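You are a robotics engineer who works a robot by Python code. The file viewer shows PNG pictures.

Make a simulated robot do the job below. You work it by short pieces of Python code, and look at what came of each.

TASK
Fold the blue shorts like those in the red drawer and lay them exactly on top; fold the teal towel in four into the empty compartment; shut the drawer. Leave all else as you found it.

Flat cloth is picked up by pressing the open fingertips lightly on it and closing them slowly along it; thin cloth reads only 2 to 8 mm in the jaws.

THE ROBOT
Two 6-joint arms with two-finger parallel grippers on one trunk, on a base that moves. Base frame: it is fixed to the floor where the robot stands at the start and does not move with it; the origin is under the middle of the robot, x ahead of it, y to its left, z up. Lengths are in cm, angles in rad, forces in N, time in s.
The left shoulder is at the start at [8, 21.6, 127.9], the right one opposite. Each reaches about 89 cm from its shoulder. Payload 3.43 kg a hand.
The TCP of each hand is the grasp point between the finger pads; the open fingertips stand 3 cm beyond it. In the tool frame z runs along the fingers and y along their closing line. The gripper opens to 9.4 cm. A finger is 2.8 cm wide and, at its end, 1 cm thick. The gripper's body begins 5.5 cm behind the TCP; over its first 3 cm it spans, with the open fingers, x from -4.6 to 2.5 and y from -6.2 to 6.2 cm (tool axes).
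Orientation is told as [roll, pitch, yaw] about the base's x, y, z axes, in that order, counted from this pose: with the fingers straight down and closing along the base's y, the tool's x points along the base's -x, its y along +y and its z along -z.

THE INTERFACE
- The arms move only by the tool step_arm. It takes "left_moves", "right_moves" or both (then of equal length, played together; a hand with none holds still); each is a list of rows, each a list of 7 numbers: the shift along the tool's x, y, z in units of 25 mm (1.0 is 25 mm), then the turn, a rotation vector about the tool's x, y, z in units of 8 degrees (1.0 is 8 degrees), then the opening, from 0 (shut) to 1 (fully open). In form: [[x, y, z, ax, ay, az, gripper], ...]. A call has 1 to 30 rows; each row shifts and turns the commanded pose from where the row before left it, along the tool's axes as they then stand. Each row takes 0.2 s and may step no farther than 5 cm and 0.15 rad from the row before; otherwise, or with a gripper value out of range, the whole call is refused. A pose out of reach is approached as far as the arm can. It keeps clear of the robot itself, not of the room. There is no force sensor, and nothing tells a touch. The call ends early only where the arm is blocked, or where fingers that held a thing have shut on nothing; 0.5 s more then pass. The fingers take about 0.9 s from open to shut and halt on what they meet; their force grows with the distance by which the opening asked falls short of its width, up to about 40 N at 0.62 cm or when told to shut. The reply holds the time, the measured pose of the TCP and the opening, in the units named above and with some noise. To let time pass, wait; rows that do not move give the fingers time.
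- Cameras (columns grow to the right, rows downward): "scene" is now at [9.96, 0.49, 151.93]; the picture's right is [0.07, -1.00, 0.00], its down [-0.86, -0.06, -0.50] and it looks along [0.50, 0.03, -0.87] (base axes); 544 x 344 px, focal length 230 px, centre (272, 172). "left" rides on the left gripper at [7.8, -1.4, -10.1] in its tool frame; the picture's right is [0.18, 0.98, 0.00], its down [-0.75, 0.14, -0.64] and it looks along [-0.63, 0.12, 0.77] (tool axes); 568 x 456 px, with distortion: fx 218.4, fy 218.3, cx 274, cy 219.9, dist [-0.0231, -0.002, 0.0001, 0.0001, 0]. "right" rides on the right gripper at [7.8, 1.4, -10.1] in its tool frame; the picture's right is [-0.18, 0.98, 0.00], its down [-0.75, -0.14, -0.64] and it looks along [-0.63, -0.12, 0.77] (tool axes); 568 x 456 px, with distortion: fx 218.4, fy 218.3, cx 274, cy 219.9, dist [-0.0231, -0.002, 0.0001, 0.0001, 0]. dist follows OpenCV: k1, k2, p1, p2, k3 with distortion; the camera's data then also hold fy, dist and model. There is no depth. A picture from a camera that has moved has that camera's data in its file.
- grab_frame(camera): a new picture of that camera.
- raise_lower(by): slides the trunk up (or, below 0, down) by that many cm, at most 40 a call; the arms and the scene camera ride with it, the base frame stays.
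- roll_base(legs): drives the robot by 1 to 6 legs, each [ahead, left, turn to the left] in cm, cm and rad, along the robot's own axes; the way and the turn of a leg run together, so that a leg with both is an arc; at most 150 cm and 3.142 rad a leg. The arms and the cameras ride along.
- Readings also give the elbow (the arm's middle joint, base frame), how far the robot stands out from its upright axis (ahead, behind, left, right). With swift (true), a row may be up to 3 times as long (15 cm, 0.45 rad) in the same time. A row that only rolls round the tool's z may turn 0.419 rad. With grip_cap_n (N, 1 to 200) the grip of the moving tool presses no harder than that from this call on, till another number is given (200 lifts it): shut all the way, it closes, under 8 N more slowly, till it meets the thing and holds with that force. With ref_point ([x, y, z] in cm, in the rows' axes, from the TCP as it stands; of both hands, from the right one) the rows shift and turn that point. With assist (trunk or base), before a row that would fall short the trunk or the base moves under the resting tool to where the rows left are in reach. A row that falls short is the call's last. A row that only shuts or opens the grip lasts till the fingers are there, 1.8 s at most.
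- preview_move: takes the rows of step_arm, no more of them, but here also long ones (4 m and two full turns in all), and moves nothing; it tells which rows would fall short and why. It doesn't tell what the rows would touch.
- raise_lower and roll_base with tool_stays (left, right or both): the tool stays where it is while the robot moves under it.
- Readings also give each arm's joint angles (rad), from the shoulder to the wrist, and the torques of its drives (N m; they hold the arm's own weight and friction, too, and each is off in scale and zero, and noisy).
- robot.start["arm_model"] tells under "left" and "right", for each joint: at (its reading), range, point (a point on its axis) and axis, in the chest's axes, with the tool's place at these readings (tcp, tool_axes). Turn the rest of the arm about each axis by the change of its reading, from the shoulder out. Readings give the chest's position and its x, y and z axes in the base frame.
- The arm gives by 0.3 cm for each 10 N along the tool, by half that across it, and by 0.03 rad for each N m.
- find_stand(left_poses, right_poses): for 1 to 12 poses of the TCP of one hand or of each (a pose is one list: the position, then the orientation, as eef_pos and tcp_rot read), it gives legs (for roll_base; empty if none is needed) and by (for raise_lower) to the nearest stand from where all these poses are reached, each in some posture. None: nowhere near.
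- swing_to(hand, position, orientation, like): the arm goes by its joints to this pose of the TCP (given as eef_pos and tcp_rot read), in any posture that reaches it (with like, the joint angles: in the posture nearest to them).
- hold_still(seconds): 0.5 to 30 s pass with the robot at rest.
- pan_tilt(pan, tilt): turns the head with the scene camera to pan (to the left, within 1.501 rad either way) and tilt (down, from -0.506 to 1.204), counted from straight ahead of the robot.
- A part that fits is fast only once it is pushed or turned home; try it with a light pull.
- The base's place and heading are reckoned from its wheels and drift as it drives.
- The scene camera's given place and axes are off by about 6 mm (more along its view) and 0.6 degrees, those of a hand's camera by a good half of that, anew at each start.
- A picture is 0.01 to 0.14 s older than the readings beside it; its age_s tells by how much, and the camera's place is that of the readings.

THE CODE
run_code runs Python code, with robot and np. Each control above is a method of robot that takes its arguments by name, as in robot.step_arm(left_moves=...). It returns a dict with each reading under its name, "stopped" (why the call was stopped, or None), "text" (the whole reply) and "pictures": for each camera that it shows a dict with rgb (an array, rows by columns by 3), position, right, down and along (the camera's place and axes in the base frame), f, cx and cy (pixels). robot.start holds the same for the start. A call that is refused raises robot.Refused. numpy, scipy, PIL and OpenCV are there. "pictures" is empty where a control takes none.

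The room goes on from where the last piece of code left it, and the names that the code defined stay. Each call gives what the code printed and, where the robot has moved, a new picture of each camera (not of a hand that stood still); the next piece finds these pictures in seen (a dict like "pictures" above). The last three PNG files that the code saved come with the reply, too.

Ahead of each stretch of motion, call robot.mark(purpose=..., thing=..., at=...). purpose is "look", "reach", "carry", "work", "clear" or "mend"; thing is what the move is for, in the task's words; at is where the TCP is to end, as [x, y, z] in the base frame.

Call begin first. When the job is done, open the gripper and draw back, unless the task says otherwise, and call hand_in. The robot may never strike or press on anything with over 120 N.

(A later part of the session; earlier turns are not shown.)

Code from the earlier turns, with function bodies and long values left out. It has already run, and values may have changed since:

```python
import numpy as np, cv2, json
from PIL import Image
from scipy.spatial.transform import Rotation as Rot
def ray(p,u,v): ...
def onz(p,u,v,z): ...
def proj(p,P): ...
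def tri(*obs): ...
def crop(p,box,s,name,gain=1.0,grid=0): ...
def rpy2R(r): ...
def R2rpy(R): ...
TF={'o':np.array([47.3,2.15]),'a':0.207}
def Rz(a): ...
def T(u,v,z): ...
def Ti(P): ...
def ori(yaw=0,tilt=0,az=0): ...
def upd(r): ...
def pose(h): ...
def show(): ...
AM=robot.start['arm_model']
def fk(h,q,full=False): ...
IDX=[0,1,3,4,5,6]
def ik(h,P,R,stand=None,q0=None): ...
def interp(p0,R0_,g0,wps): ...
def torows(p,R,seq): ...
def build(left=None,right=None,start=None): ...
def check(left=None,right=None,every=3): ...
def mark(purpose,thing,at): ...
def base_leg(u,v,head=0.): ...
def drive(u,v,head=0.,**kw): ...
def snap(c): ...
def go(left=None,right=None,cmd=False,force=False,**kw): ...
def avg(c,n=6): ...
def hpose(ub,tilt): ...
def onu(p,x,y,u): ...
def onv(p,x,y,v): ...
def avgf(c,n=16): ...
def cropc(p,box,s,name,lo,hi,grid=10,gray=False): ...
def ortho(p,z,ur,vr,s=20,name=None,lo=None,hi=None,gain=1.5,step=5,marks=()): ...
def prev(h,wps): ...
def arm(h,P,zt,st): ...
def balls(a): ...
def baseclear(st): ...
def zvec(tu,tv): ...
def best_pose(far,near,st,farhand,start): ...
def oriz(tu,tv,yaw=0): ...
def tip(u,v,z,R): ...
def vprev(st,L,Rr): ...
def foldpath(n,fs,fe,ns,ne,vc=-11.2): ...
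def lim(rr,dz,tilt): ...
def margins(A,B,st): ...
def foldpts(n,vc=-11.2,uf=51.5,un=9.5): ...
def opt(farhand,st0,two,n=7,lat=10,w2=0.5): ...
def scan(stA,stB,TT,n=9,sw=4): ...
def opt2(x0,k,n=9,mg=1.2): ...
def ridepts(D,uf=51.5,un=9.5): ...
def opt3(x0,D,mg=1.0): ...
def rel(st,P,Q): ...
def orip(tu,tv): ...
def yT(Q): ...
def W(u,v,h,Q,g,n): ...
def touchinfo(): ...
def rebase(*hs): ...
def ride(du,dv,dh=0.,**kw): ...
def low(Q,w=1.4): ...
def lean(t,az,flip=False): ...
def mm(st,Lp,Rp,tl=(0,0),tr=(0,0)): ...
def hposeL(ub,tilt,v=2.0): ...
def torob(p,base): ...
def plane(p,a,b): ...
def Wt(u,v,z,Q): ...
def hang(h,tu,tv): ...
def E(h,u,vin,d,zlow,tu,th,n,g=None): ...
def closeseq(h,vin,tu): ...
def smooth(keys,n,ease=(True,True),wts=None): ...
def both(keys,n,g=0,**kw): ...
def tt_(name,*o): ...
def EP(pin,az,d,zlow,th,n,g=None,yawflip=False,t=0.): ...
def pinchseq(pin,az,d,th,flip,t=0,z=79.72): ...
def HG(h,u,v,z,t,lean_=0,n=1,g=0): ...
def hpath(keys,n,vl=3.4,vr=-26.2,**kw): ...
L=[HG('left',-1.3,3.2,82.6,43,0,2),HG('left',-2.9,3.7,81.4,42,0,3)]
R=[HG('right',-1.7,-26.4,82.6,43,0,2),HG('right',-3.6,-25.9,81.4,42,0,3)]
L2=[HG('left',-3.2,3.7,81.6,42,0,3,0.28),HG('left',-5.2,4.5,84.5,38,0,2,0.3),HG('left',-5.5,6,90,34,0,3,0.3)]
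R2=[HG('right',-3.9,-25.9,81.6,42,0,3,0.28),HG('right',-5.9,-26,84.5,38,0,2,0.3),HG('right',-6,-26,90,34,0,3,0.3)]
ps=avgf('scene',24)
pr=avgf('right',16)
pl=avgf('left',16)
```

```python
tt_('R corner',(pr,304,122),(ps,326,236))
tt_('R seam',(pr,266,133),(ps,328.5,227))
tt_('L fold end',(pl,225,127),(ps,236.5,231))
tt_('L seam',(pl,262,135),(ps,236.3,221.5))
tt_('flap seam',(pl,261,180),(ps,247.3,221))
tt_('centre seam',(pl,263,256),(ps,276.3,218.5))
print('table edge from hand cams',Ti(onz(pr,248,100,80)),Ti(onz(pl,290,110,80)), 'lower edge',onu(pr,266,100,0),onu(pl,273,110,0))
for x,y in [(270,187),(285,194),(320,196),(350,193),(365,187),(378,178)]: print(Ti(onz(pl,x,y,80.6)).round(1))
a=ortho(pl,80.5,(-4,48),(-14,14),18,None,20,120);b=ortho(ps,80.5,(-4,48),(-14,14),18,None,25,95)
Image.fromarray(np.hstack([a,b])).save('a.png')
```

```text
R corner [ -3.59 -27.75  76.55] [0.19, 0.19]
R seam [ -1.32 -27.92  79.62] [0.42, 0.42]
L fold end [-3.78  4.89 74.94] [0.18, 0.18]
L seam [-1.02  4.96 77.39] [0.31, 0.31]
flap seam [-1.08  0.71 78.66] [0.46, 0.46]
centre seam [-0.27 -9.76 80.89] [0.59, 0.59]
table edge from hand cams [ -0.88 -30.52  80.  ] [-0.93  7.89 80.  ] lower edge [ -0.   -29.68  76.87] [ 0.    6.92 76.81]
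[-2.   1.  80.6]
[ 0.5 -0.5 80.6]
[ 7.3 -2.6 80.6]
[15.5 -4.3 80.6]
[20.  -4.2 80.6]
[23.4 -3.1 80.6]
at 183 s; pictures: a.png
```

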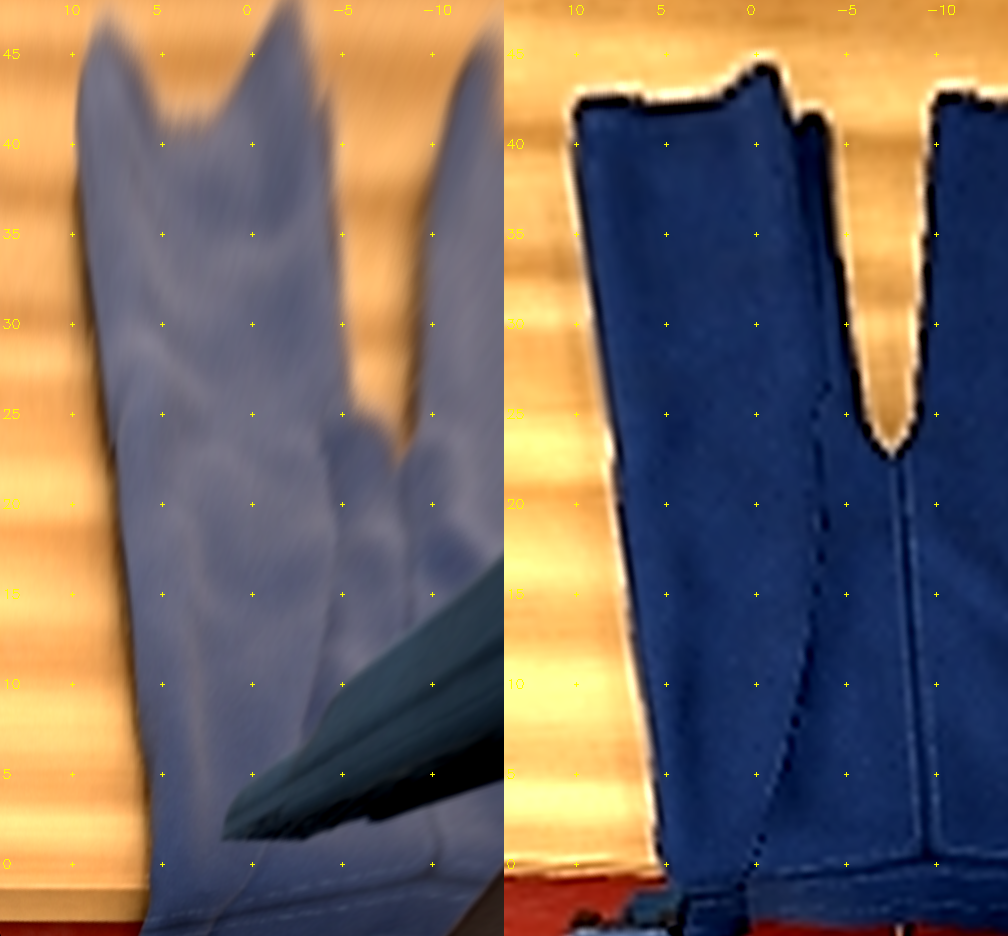

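```python
TF['o']=T(-0.85,0,0)[:2]
show()
ortho(ps,80.5,(-8,50),(-42,14),16,'a.png',20,100)
st0=(-35.25,-10.5,123);st1=(-35.25,-21.5,123)
def rep(st,Lp,Rp):
    for h,(P,Q) in(('left',Lp),('right',Rp)):
        q,e,el,wr=ik(h,P,Q,st,q0=[0,.3,0,1.5,0,-1.2,0]);print('  ',h,'err %.2f'%e,q[IDX].round(2),'elb',el.round(0),'wr',wr.round(0))
    print('  ',vprev((*st,0),[Lp],[Rp])[:150])
print(np.array(AM['left']['range'])[IDX])
rep(st0,Wt(4,1.5,80.3,lean(22,-12)),Wt(40,0.8,80.3,lean(38,14)))
rep(st0,Wt(4,-9,92,lean(32,-25)),Wt(40,-12,93,lean(42,12)))
rep(st1,Wt(4,-20,92,lean(32,-25)),Wt(40,-23,93,lean(42,12)))
rep(st1,Wt(4,-27.5,80.3,oriz(22,-15,0)),Wt(40,-33.5,80.3,lean(36,10)))
rep(st1,Wt(4,-27.5,80.3,lean(25,-30)),Wt(40,-33.5,80.3,lean(36,10)))
```

```text
t 181.1 stopped None base [14.39, -16.42, 0.215] baseT [-35.23 -10.5  136.12] out [33.0, 36.0, 43.0, 43.0]
  left T [-6.42  4.4  86.98] z [ 0.62 -0.   -0.78] y [0.78 0.   0.62] w 2.88 elb [-43.81  24.43 106.5 ] q [-0.688, -0.723, 0.0, 2.302, -0.461, -1.075, -0.771] tq [-0.16, -3.48, -0.06, 7.24, -0.58, 0.69, 0.04]
  right T [ -7.14 -26.05  86.87] z [ 0.62  0.   -0.79] y [-0.79  0.   -0.62] w 2.72 elb [-44.49 -45.94 107.3 ] q [-0.672, -0.759, 0.0, 2.313, -0.457, -1.051, -0.766] tq [0.27, -3.29, 0.07, 7.17, -0.48, 0.58, -0.03]
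[[-1.87  1.87]
 [-1.15  2.16]
 [ 0.03  2.57]
 [-2.86  2.86]
 [-2.01  2.01]
 [-3.    3.  ]]
   left err 0.00 [-0.33 -0.21  2.41 -0.05 -1.82  0.1 ] elb [-31.  12.  87.] wr [ -5.   3. 103.]
   right err 0.00 [-0.5   0.81  0.84 -0.19 -1.01  0.31] elb [ -2. -18. 101.] wr [ 26.  -3. 100.]
   every row is in reach
   left err 0.71 [-0.64  0.02  2.56 -0.12 -2.01  0.12] elb [-24.   8.  87.] wr [ -8.  -3. 112.]
   right err 0.00 [-0.31  0.69  1.46 -0.07 -1.41  0.09] elb [ -3. -24.  97.] wr [ 25. -15. 111.]
   left hand would fall short: row 2 (row 2: joint 3, 5 at its end (1 is at the shoulder); short by 3.3 cm and 0.052 rad; the last pose is in reach with 
   left err 0.71 [-0.64  0.02  2.56 -0.12 -2.01  0.12] elb [-24.  -3.  87.] wr [ -8. -14. 112.]
   right err 0.00 [-0.31  0.69  1.46 -0.07 -1.41  0.09] elb [ -3. -35.  97.] wr [ 25. -26. 111.]
   left hand would fall short: row 2 (row 2: joint 3, 5 at its end (1 is at the shoulder); short by 3.3 cm and 0.052 rad; the last pose is in reach with 
   left err 0.00 [-0.77 -0.01  2.19 -0.08 -1.74  0.69] elb [-25.  -2.  87.] wr [ -5. -22. 102.]
   right err 0.00 [-0.13  0.57  1.29  0.03 -1.24 -0.04] elb [ -5. -40.  94.] wr [ 26. -36. 100.]
   every row is in reach
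   left err 0.00 [-0.78  0.01  2.18 -0.11 -1.76  0.22] elb [-24.  -3.  87.] wr [ -5. -23. 102.]
   right err 0.00 [-0.13  0.57  1.29  0.03 -1.24 -0.04] elb [ -5. -40.  94.] wr [ 26. -36. 100.]
   every row is in reach
at 183 s; pictures: scene, a.png
```

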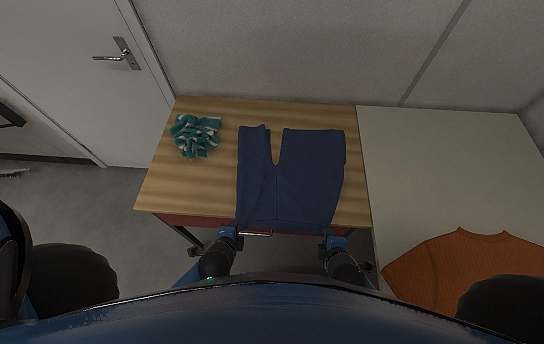

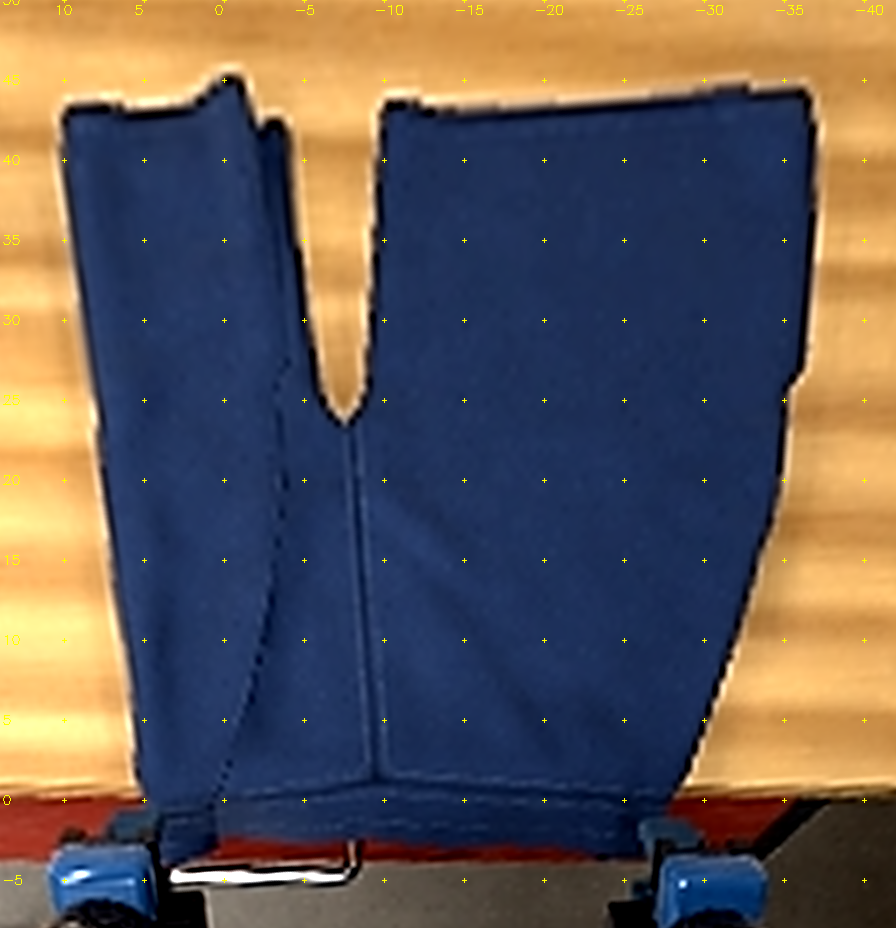

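```python
def rep2(st,Lp,Rp):
    s4=(*st,0.)
    A=arm('left',Ti(Lp[0]),(Rz(-TF['a'])@Lp[1])[:,2],s4);B=arm('right',Ti(Rp[0]),(Rz(-TF['a'])@Rp[1])[:,2],s4)
    print({k:round(float(x),1) for k,x in margins(A,B,s4).items() if x<4},vprev(s4,[Lp],[Rp])[:110])
def side(Q,deg): return Rot.from_rotvec(Q[:,0]*np.radians(deg)).as_matrix()@Q   # lean about the tool's x
st0=(-35.25,-10.5,126.1);st1=(-35.25,-21.5,126.1)
QL0=lean(20,-15);QR0=lean(39,12)
print((Rz(-TF['a'])@side(QL0,15))[:,2],(Rz(-TF['a'])@side(QL0,-15))[:,2])
rep2(st0,Wt(4,1.8,80.,QL0),Wt(40,0.8,80.,QR0))
rep2(st0,Wt(4,1.8,84.,QL0),Wt(40,0.8,84.,QR0))
for s in (15,-15):
  print(s)
  rep2(st0,Wt(4,-8,88.5,side(lean(25,-15),s)),Wt(40,-11,90,side(lean(40,10),s)))
  rep2(st1,Wt(4,-24,86,side(lean(25,-15),s)),Wt(39.5,-30,87,side(lean(40,6),s)))
  rep2(st1,Wt(4,-27,80.3,side(lean(22,-15),s*.5)),Wt(39,-33.5,80.3,side(lean(36,4),s*.5)))
```

```text
[ 0.25 -0.34 -0.91] [ 0.39  0.16 -0.91]
{'Ltable': 1.2, 'Rreach': 1.2} every row is in reach
{'Lq6': 2.5, 'Lq4': 3.2, 'Ltable': 1.0, 'Rreach': 2.8} every row is in reach
15
{'Lq6': 2.7, 'Lq4': 2.5, 'Ltable': 0.9, 'arms': 2.6} every row is in reach
{'Ltable': 0.9, 'arms': 1.9} every row is in reach
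{'Ltable': 1.0, 'arms': 2.3} every row is in reach
-15
{'Lq6': -2.5, 'Ltable': 1.2, 'arms': 3.6} left hand would fall short: row 2 (row 2: joint 5 at its end (1 is at the shoulder); short by 2.1 cm and 0.017
{'Lq6': -0.8, 'Lin': 1.2, 'Ltable': 1.6, 'arms': 2.2} every row is in reach
{'Lin': 2.4, 'Ltable': 1.4, 'arms': 1.7} every row is in reach
at 183 s; pictures: scene
```

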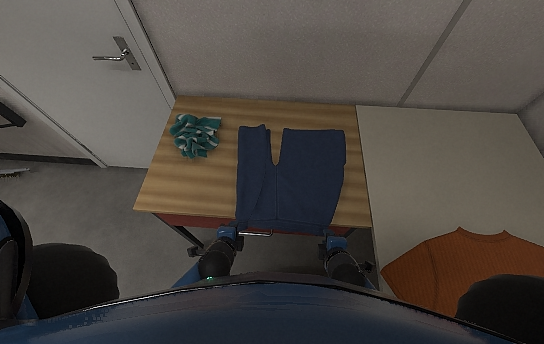

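```python
rebase('left','right')
mark('reach','blue shorts',T(20,1,87))
gl=0.40;gr=0.42
L=[(tip(-1,3,91,ori(-60,30,-5)),ori(-60,30,-5),gl,5),W(3.3,2,14,QL0,gl,9)]
R=[(tip(6,-23,93,ori(58,38,4)),ori(58,38,4),gr,5),W(38.5,0.5,14.2,QR0,gr,9)]
check(L,R,4)
```

```text
left rows 14 max step 1.56 max turn 0.112
   3 [-3.28  3.39 92.27] err 0.00 q [-0.49 -0.56  2.45 -0.23 -1.38 -0.68] elb [-41.66  18.69 103.5 ] wr [-13.97   3.98 109.75]
   7 [-0.89  2.84 94.83] err 0.00 q [-0.41 -0.4   2.47 -0.13 -1.63 -0.42] elb [-37.26  15.29 101.33] wr [ -9.93   3.7  113.21]
   11 [ 1.24  2.46 96.48] err 0.00 q [-0.34 -0.26  2.45 -0.06 -1.81 -0.13] elb [-32.75  12.95 100.16] wr [ -6.24   3.81 115.51]
   13 [ 2.31  2.27 97.3 ] err 0.00 q [-0.3  -0.19  2.43 -0.01 -1.89  0.03] elb [-30.52  12.06  99.86] wr [ -4.46   4.08 116.56]
right rows 14 max step 4.44 max turn 0.114
   3 [  1.9  -23.71  93.67] err 0.00 q [-0.43 -0.46  2.4  -0.24 -1.31 -0.7 ] elb [-38.84 -37.42 102.05] wr [-10.68 -24.43 109.83]
   7 [ 14.99 -15.38  96.05] err 0.00 q [-0.47  0.    2.08 -0.22 -1.46 -0.32] elb [-23.75 -30.29  99.91] wr [  2.51 -16.87 112.24]
   11 [29.43 -5.06 96.96] err 0.00 q [-0.51  0.46  1.47 -0.21 -1.29  0.11] elb [-10.16 -22.52 105.34] wr [ 16.92  -7.36 113.02]
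   13 [36.65  0.11 97.41] err 0.00 q [-0.52  0.74  1.   -0.22 -1.09  0.35] elb [ -3.64 -18.5  111.81] wr [ 24.04  -2.57 113.34]
every row is in reach
at 183 s; pictures: scene
```

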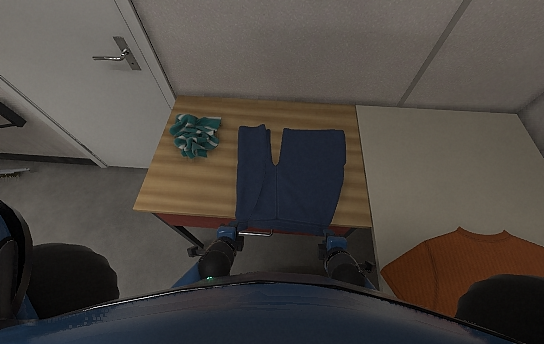

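```python
go(L,R,cmd=True)
r=upd(robot.raise_lower(by=-10));upd(robot.grab_frame(camera='scene'));rebase('left','right');show()
pl=avgf('left',12);pr=avgf('right',12)
a=ortho(pl,80.6,(-5,18),(-11,11),24,None,20,120,marks=[(4,1.8)]);b=ortho(pr,80.6,(27,50),(-11,11),24,None,20,120,marks=[(40,0.8)])
Image.fromarray(np.hstack([a,b])).save('a.png')
Image.fromarray(np.hstack([pl['rgb'],pr['rgb']])).save('b.png')
```

```text
off right [ 0.17  0.07 -0.26]
t 187.1 stopped None base [14.39, -16.42, 0.215] baseT [-35.22 -10.49 136.12] out [76.0, 36.0, 35.0, 36.0]
  left T [ 2.48  2.34 97.23] z [ 0.32 -0.08 -0.94] y [0.26 0.97 0.  ] w 3.58 elb [-30.28  11.98  99.8 ] q [-0.298, -0.185, 0.0, 2.423, -0.012, -1.897, 0.024] tq [0.49, 4.79, -0.02, 6.28, 0.01, 0.55, -0.03]
  right T [36.82  0.18 97.15] z [ 0.62  0.12 -0.78] y [-0.2   0.98 -0.01] w 3.92 elb [ -3.54 -18.36 112.  ] q [-0.52, 0.745, 0.0, 0.976, -0.232, -1.079, 0.358] tq [0.01, 22.8, 0.21, 7.92, -0.21, 0.69, -0.02]
t 188.9 stopped None base [14.39, -16.42, 0.215] baseT [-35.27 -10.52 126.15] out [76.0, 36.0, 35.0, 36.0]
  left T [ 2.46  2.24 87.23] z [ 0.32 -0.09 -0.94] y [0.26 0.97 0.  ] w 3.58 elb [-30.28  11.98  89.9 ] q [-0.302, -0.185, 0.0, 2.421, -0.014, -1.894, 0.028] tq [0.41, 4.18, -0.43, 5.96, -0.07, 0.6, 0.02]
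  right T [36.73  0.17 87.25] z [ 0.62  0.12 -0.78] y [-0.2   0.98 -0.01] w 3.92 elb [ -3.54 -18.36 102.  ] q [-0.52, 0.744, 0.0, 0.981, -0.232, -1.08, 0.356] tq [-0.07, 22.87, 0.24, 7.26, -0.3, 0.79, 0.05]
at 189 s; pictures: scene, right, left, a.png, b.png
```

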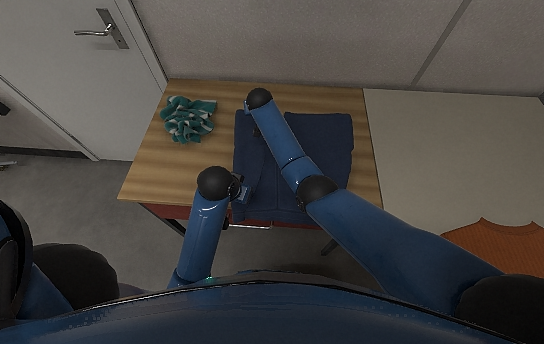

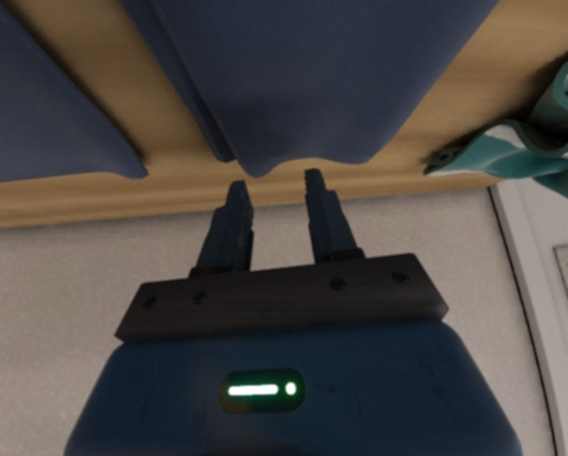

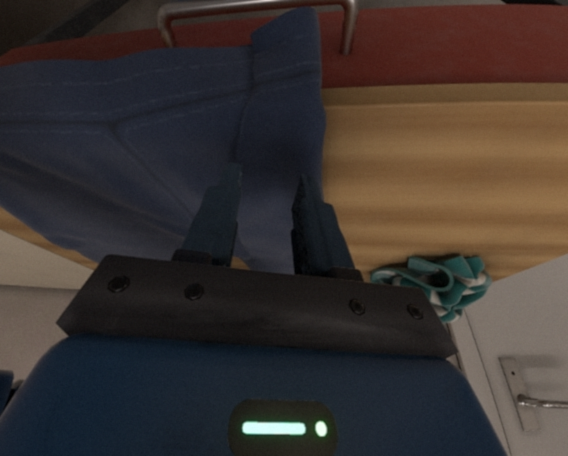

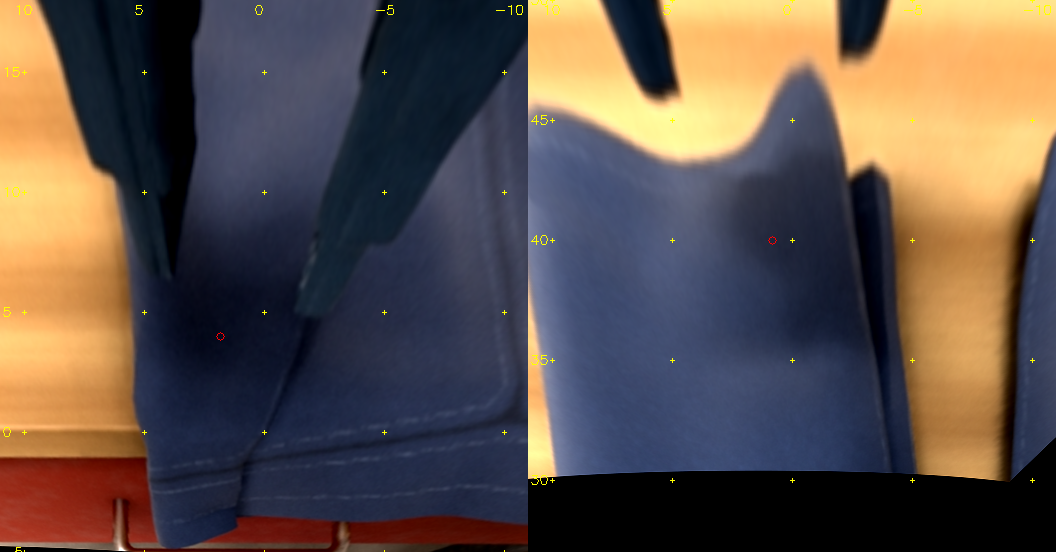

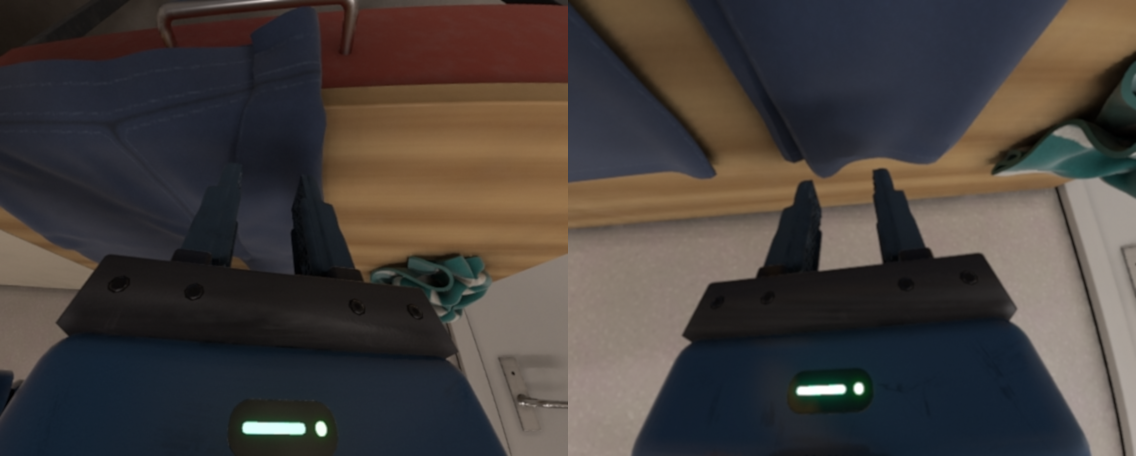

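```python
mark('reach','blue shorts',T(20,1,83))
PL=(4.0,1.8);PR=(40.3,0.75)
go([W(*PL,1.3,QL0,gl,2),W(*PL,0.45,QL0,gl,2)],[W(*PR,1.3,QR0,gr,2),W(*PR,0.45,QR0,gr,2)],cmd=True);touchinfo()
```

```text
t 190.6 stopped None base [14.39, -16.42, 0.215] baseT [-35.28 -10.5  126.15] out [77.0, 36.0, 35.0, 36.0]
  left T [ 2.91  2.12 83.77] z [ 0.33 -0.09 -0.94] y [ 0.26  0.97 -0.  ] w 3.58 elb [-31.92  12.43  90.  ] q [-0.298, -0.232, 0.0, 2.337, -0.01, -1.752, 0.028] tq [0.2, 3.22, -0.42, 5.94, -0.01, 0.3, 0.02]
  right T [38.53  0.31 83.67] z [ 0.62  0.14 -0.78] y [-0.21  0.98  0.  ] w 3.92 elb [ -1.7  -17.83 104.3 ] q [-0.503, 0.826, 0.0, 0.714, -0.236, -0.892, 0.38] tq [-0.01, 22.91, 0.08, 7.27, -0.21, 0.58, -0.02]
    left lag [-0.1   0.05  0.02] tip z 80.47 tq 3.22 5.94 0.3
    right lag [ 0.08 -0.05  0.01] tip z 80.46 tq 22.91 7.27 0.58
at 191 s; pictures: scene, right, left
```

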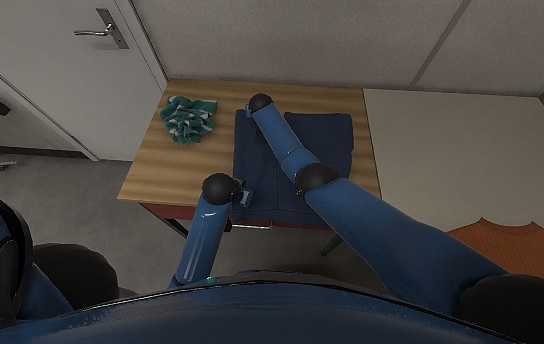

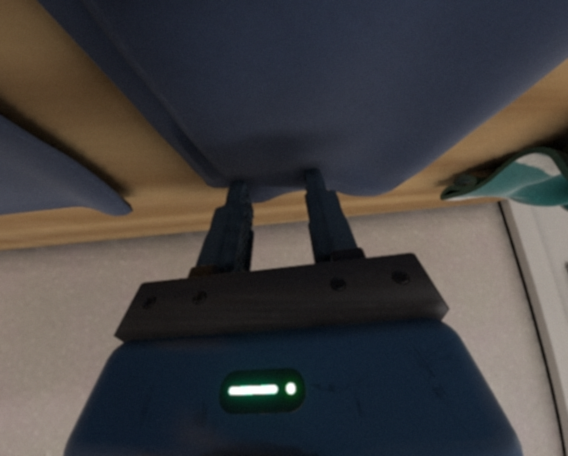

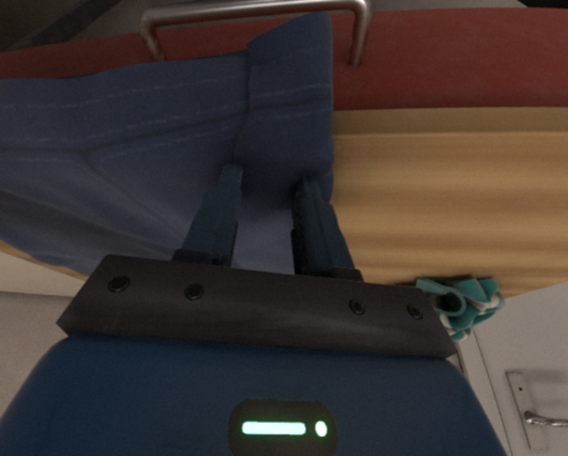

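```python
def closing(P,Q,g0,h=0.12):
    return [W(*P,h,Q,g0-0.05,1),W(*P,h-0.04,Q,g0*0.45,3),W(*P,h+0.02,Q,0,4),W(*P,h+0.12,Q,0,2)]
go(closing(PL,QL0,gl),closing(PR,QR0,gr),cmd=True);touchinfo()
```

```text
t 194.9 stopped None base [14.39, -16.43, 0.215] baseT [-35.34 -10.54 126.15] out [77.0, 36.0, 35.0, 36.0]
  left T [ 2.97  2.15 83.76] z [ 0.34 -0.09 -0.94] y [0.26 0.97 0.  ] w 0.36 elb [-31.92  12.43  90.  ] q [-0.3, -0.23, 0.0, 2.334, -0.014, -1.749, 0.03] tq [0.42, 2.38, -0.04, 4.79, 0.25, -0.13, -0.06]
  right T [38.46  0.29 83.57] z [ 0.62  0.14 -0.78] y [-0.21  0.98  0.  ] w 0.22 elb [ -1.7  -17.83 104.3 ] q [-0.504, 0.826, 0.0, 0.709, -0.236, -0.888, 0.386] tq [0.01, 21.96, 0.03, 6.84, 0.09, 0.44, -0.06]
    left lag [-0.04  0.08  0.22] tip z 80.46 tq 2.38 4.79 -0.13
    right lag [ 0.   -0.06  0.12] tip z 80.36 tq 21.96 6.84 0.44
at 195 s; pictures: scene, right, left
```

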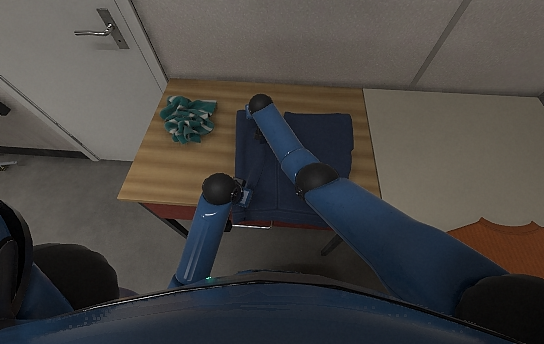

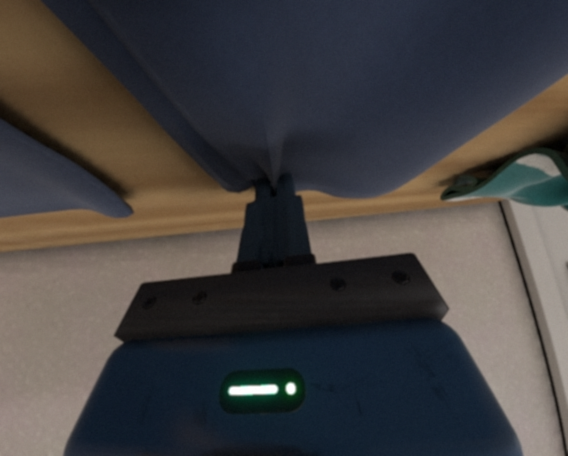

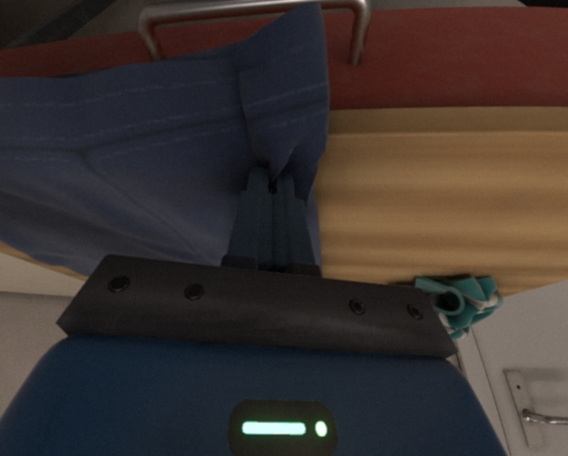

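```python
mark('work','blue shorts',T(20,-3,88))
QL1=side(lean(23,-15),6);QR1=side(lean(40,11),6)
go([W(4,1.6,1.5,QL0,0,1),W(4,-1.0,5.0,QL1,0,3)],[W(40.2,0.5,1.5,QR0,0,1),W(40,-2.5,5.6,QR1,0,3)],cmd=True)
```

```text
t 196.7 stopped None base [14.39, -16.42, 0.215] baseT [-35.25 -10.51 126.15] out [76.0, 36.0, 35.0, 36.0]
  left T [ 2.99 -0.31 88.29] z [ 0.35 -0.2  -0.91] y [ 0.3   0.95 -0.1 ] w 0.34 elb [-29.89  11.9   89.8 ] q [-0.309, -0.175, 0.0, 2.431, 0.091, -1.847, 0.063] tq [0.0, 4.36, -0.34, 6.42, 0.14, 0.62, -0.02]
  right T [38.08 -2.61 88.77] z [ 0.64  0.03 -0.76] y [-0.13  0.99 -0.08] w 0.22 elb [ -3.1  -18.66 102.4 ] q [-0.503, 0.757, 0.0, 0.997, -0.326, -1.126, 0.394] tq [-0.28, 22.64, 0.28, 7.59, -0.38, 0.68, -0.01]
at 197 s; pictures: scene, right, left
```

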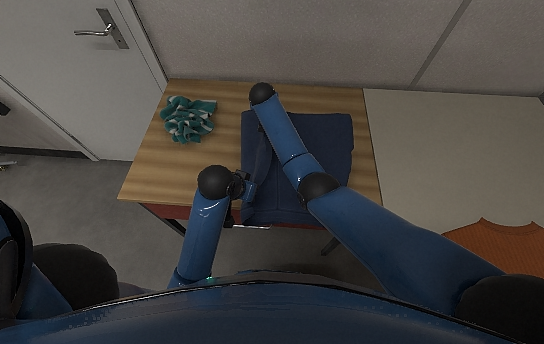

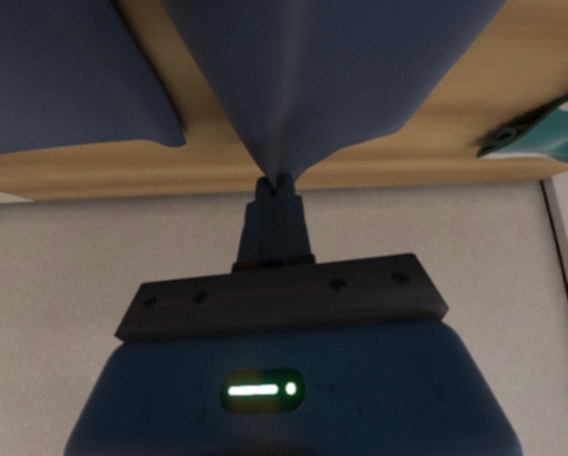

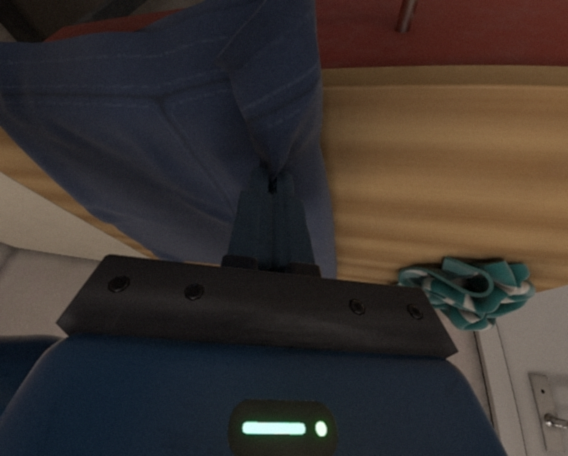

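```python
mark('work','blue shorts',T(21,-21,92))
QL2=side(lean(25,-15),15);QR2=side(lean(40,9),15)
go([W(4,-4,7.5,side(lean(25,-15),11),0,2),W(4,-8,8.3,QL2,0,3)],[W(39.8,-6.5,8.7,side(lean(40,10),11),0,2),W(39.7,-12,10,QR2,0,3)],cmd=True)
ride(0,-11)
ps=avgf('scene',8);ortho(ps,80.5,(-8,50),(-44,14),16,'a.png',20,100)
```

```text
t 198.2 stopped None base [14.39, -16.43, 0.215] baseT [-35.23 -10.55 126.15] out [76.0, 36.0, 35.0, 36.0]
  left T [ 3.01 -6.98 91.51] z [ 0.33 -0.36 -0.87] y [ 0.36  0.9  -0.23] w 0.34 elb [-26.74  10.83  89.7 ] q [-0.431, -0.082, 0.0, 2.433, 0.199, -1.873, 0.209] tq [0.31, 5.49, -0.16, 6.64, 0.24, 0.71, -0.01]
  right T [ 37.83 -11.62  93.03] z [ 0.65 -0.15 -0.74] y [ 0.01  0.98 -0.19] w 0.22 elb [ -3.77 -21.38 100.4 ] q [-0.424, 0.684, 0.0, 1.253, -0.433, -1.34, 0.332] tq [-0.36, 22.47, 0.33, 6.97, -0.61, 0.68, 0.05]
t 200.1 stopped None base [16.69, -27.1, 0.209] baseT [-35.2  -21.57 126.15] out [76.0, 36.0, 36.0, 37.0]
  left T [  3.03 -18.07  91.5 ] z [ 0.33 -0.36 -0.87] y [ 0.36  0.9  -0.24] w 0.34 elb [-26.63  -0.33  89.7 ] q [-0.429, -0.082, 0.0, 2.433, 0.201, -1.871, 0.208] tq [0.73, 6.37, -0.29, 6.13, 0.34, 0.74, 0.02]
  right T [ 37.85 -22.78  93.05] z [ 0.65 -0.15 -0.74] y [ 0.01  0.98 -0.19] w 0.22 elb [ -3.74 -32.42 100.4 ] q [-0.424, 0.684, 0.0, 1.253, -0.433, -1.34, 0.333] tq [-0.48, 21.95, 0.25, 7.45, -0.58, 0.68, 0.05]
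at 200 s; pictures: scene, right, left, a.png
```

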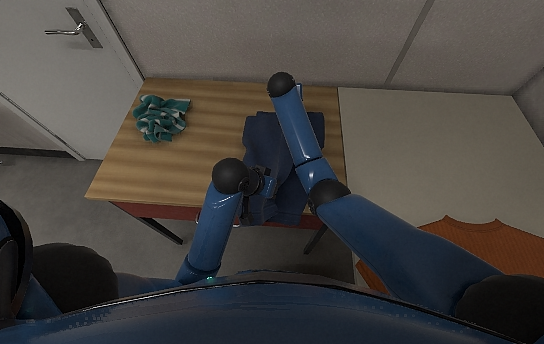

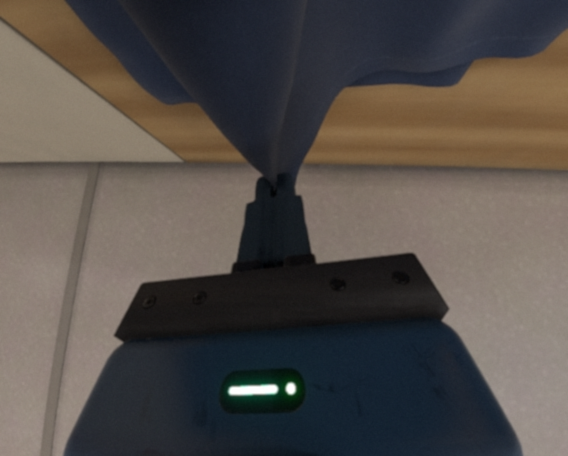

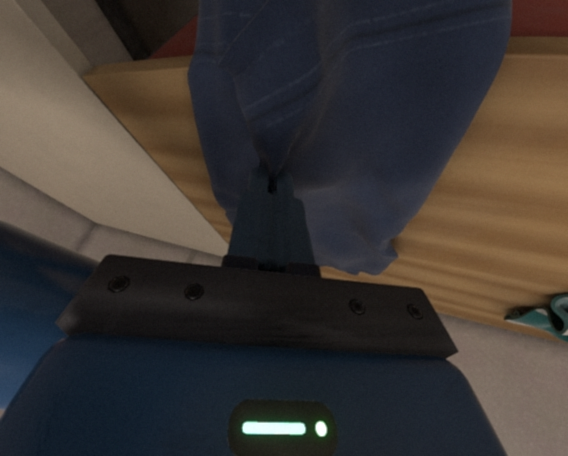

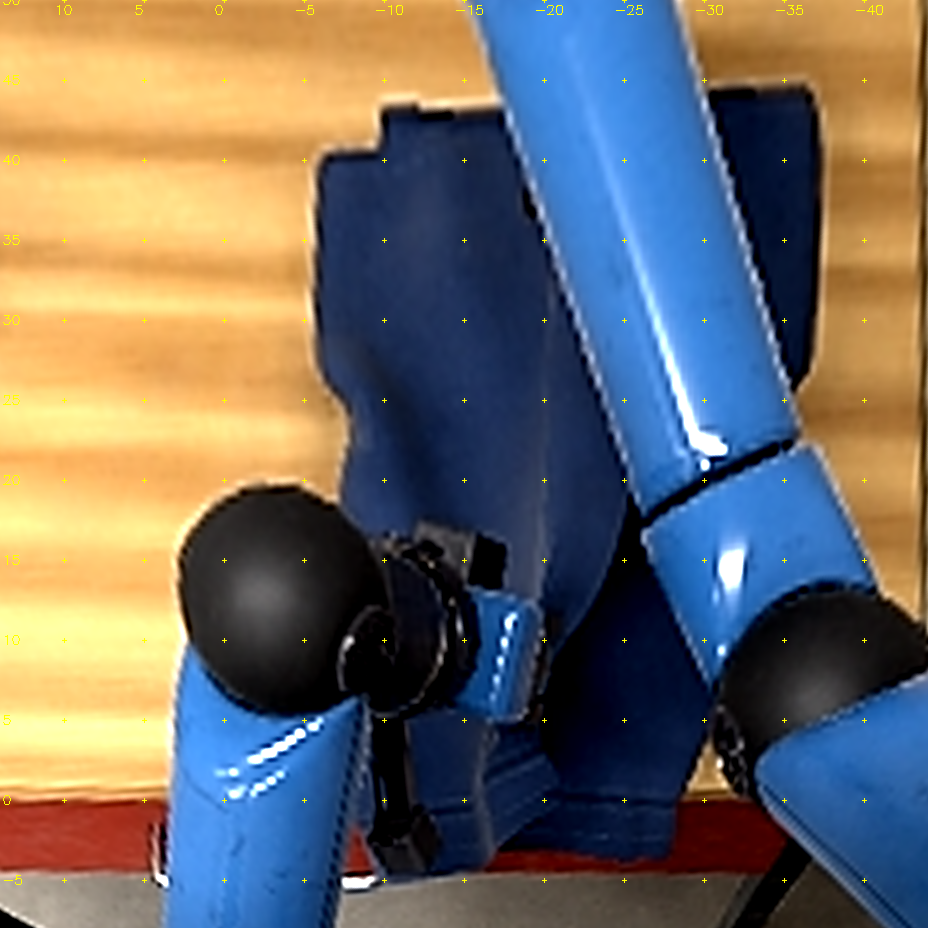

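```python
mark('work','blue shorts',T(21,-29,87))
QL3=side(lean(24,-17),16);QR3=side(lean(38,4),17)
go([W(3.9,-23,6.6,QL3,0,2),W(3.8,-25.6,4.0,QL3,0,3)],[W(39.9,-29,7.8,side(lean(39,6),16),0,2),W(39.8,-33,4.5,QR3,0,3)],cmd=True)
ps=avgf('scene',8);ortho(ps,80.5,(-8,50),(-44,4),16,'a.png',20,100)
```

```text
t 202.4 stopped None base [16.68, -27.08, 0.209] baseT [-35.21 -21.55 126.15] out [76.0, 36.0, 36.0, 37.0]
  left T [  2.86 -24.48  87.25] z [ 0.29 -0.38 -0.88] y [ 0.39  0.89 -0.25] w 0.34 elb [-26.13  -0.85  89.8 ] q [-0.611, -0.061, 0.0, 2.255, 0.143, -1.716, 0.307] tq [-0.4, 6.96, -0.39, 6.73, 0.33, 0.49, 0.07]
  right T [ 37.96 -32.27  87.66] z [ 0.61 -0.25 -0.75] y [ 0.11  0.97 -0.23] w 0.22 elb [ -4.85 -36.28  98.2 ] q [-0.291, 0.595, 0.0, 1.244, -0.452, -1.272, 0.333] tq [0.44, 20.49, 0.22, 7.79, -0.6, 0.71, -0.02]
at 203 s; pictures: scene, right, left, a.png
```

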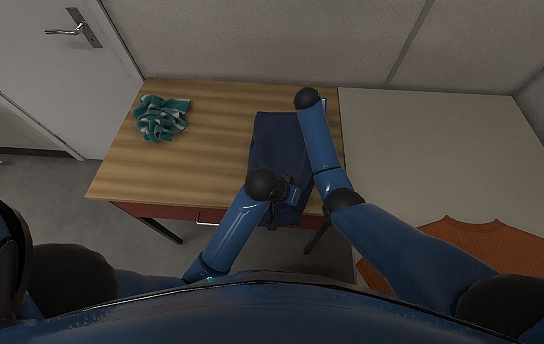

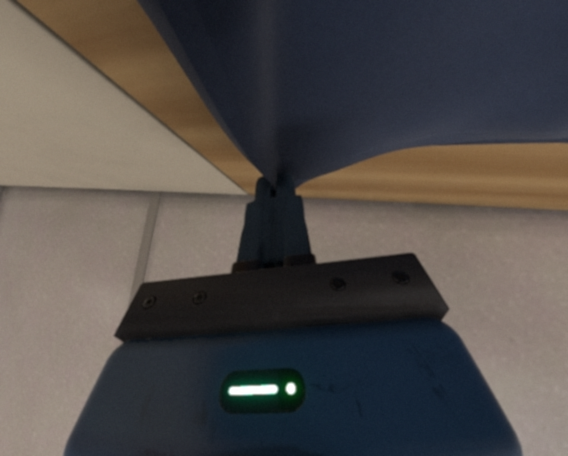

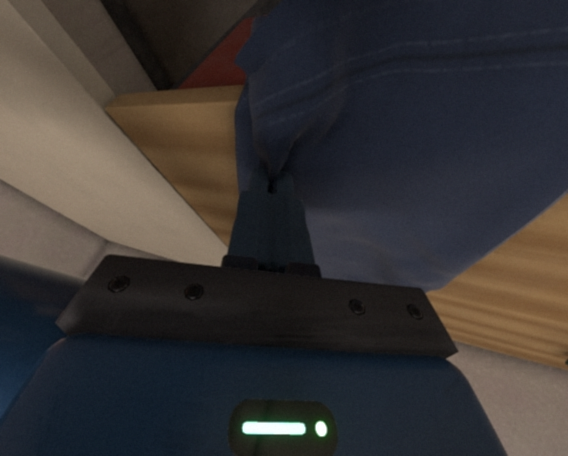

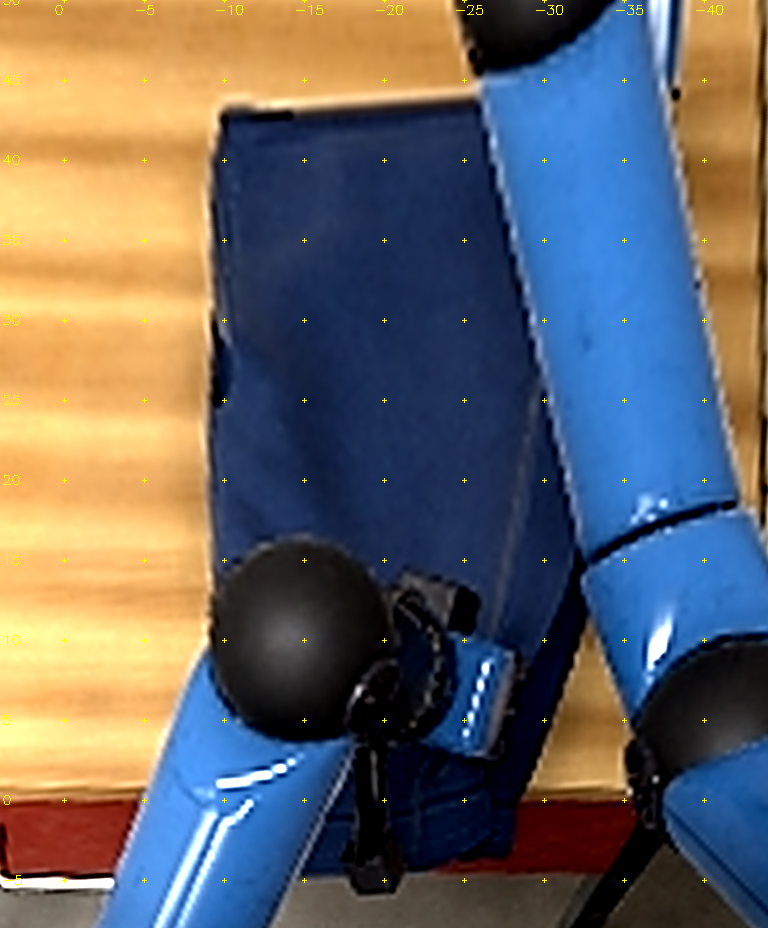

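```python
mark('work','blue shorts',T(21,-29,84))
QL4=side(lean(22,-8),3);QR4=side(lean(36,2),3)
go([W(3.7,-25.3,2.2,side(lean(23,-12),10),0,2),W(3.6,-24.9,0.65,QL4,0,3),W(3.6,-25.8,0.55,QL4,0.2,3),W(3.6,-26.8,0.55,QL4,0.42,3)],
   [W(39.8,-32.5,2.4,side(lean(37,3),10),0,2),W(39.8,-31.9,0.6,QR4,0,3),W(39.8,-32.8,0.45,QR4,0.2,3),W(39.8,-33.9,0.45,QR4,0.44,3)],cmd=True);touchinfo()
```

```text
t 205.2 stopped None base [16.68, -27.07, 0.209] baseT [-35.23 -21.54 126.15] out [76.0, 36.0, 36.0, 37.0]
  left T [  2.39 -26.53  83.94] z [ 0.37 -0.1  -0.92] y [ 0.16  0.99 -0.05] w 3.92 elb [-24.79  -2.76  89.9 ] q [-0.838, 0.003, 0.0, 2.101, -0.211, -1.766, 0.609] tq [-0.49, 7.6, -0.4, 6.94, -0.21, 0.53, 0.08]
  right T [ 37.98 -33.88  83.76] z [ 0.59 -0.03 -0.81] y [-0.    1.   -0.04] w 4.12 elb [ -5.43 -39.02  97.3 ] q [-0.182, 0.553, 0.0, 1.23, -0.152, -1.169, 0.182] tq [-0.06, 19.79, 0.06, 7.38, -0.28, 0.58, 0.02]
    left lag [-0.12 -0.04  0.09] tip z 80.64 tq 7.6 6.94 0.53
    right lag [-0.05 -0.07  0.06] tip z 80.51 tq 19.79 7.38 0.58
at 205 s; pictures: scene, right, left
```

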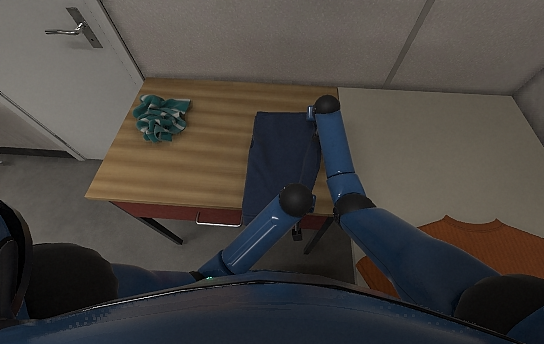

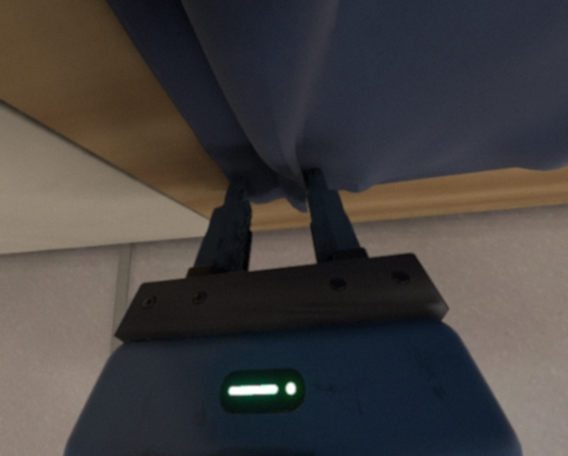

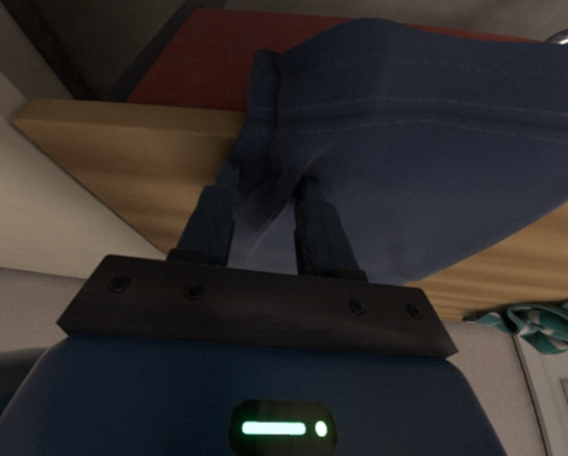

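```python
pl=avgf('left',16);pr=avgf('right',16);ps=avgf('scene',16)
cropc(pr,(120,0,400,240),4,'a.png',15,110,20)
cropc(pl,(170,10,400,270),4,'b.png',15,110,20)
ortho(ps,80.8,(-8,50),(-44,4),16,'c.png',20,100)
```

```text
at 206 s; pictures: a.png, b.png, c.png
```

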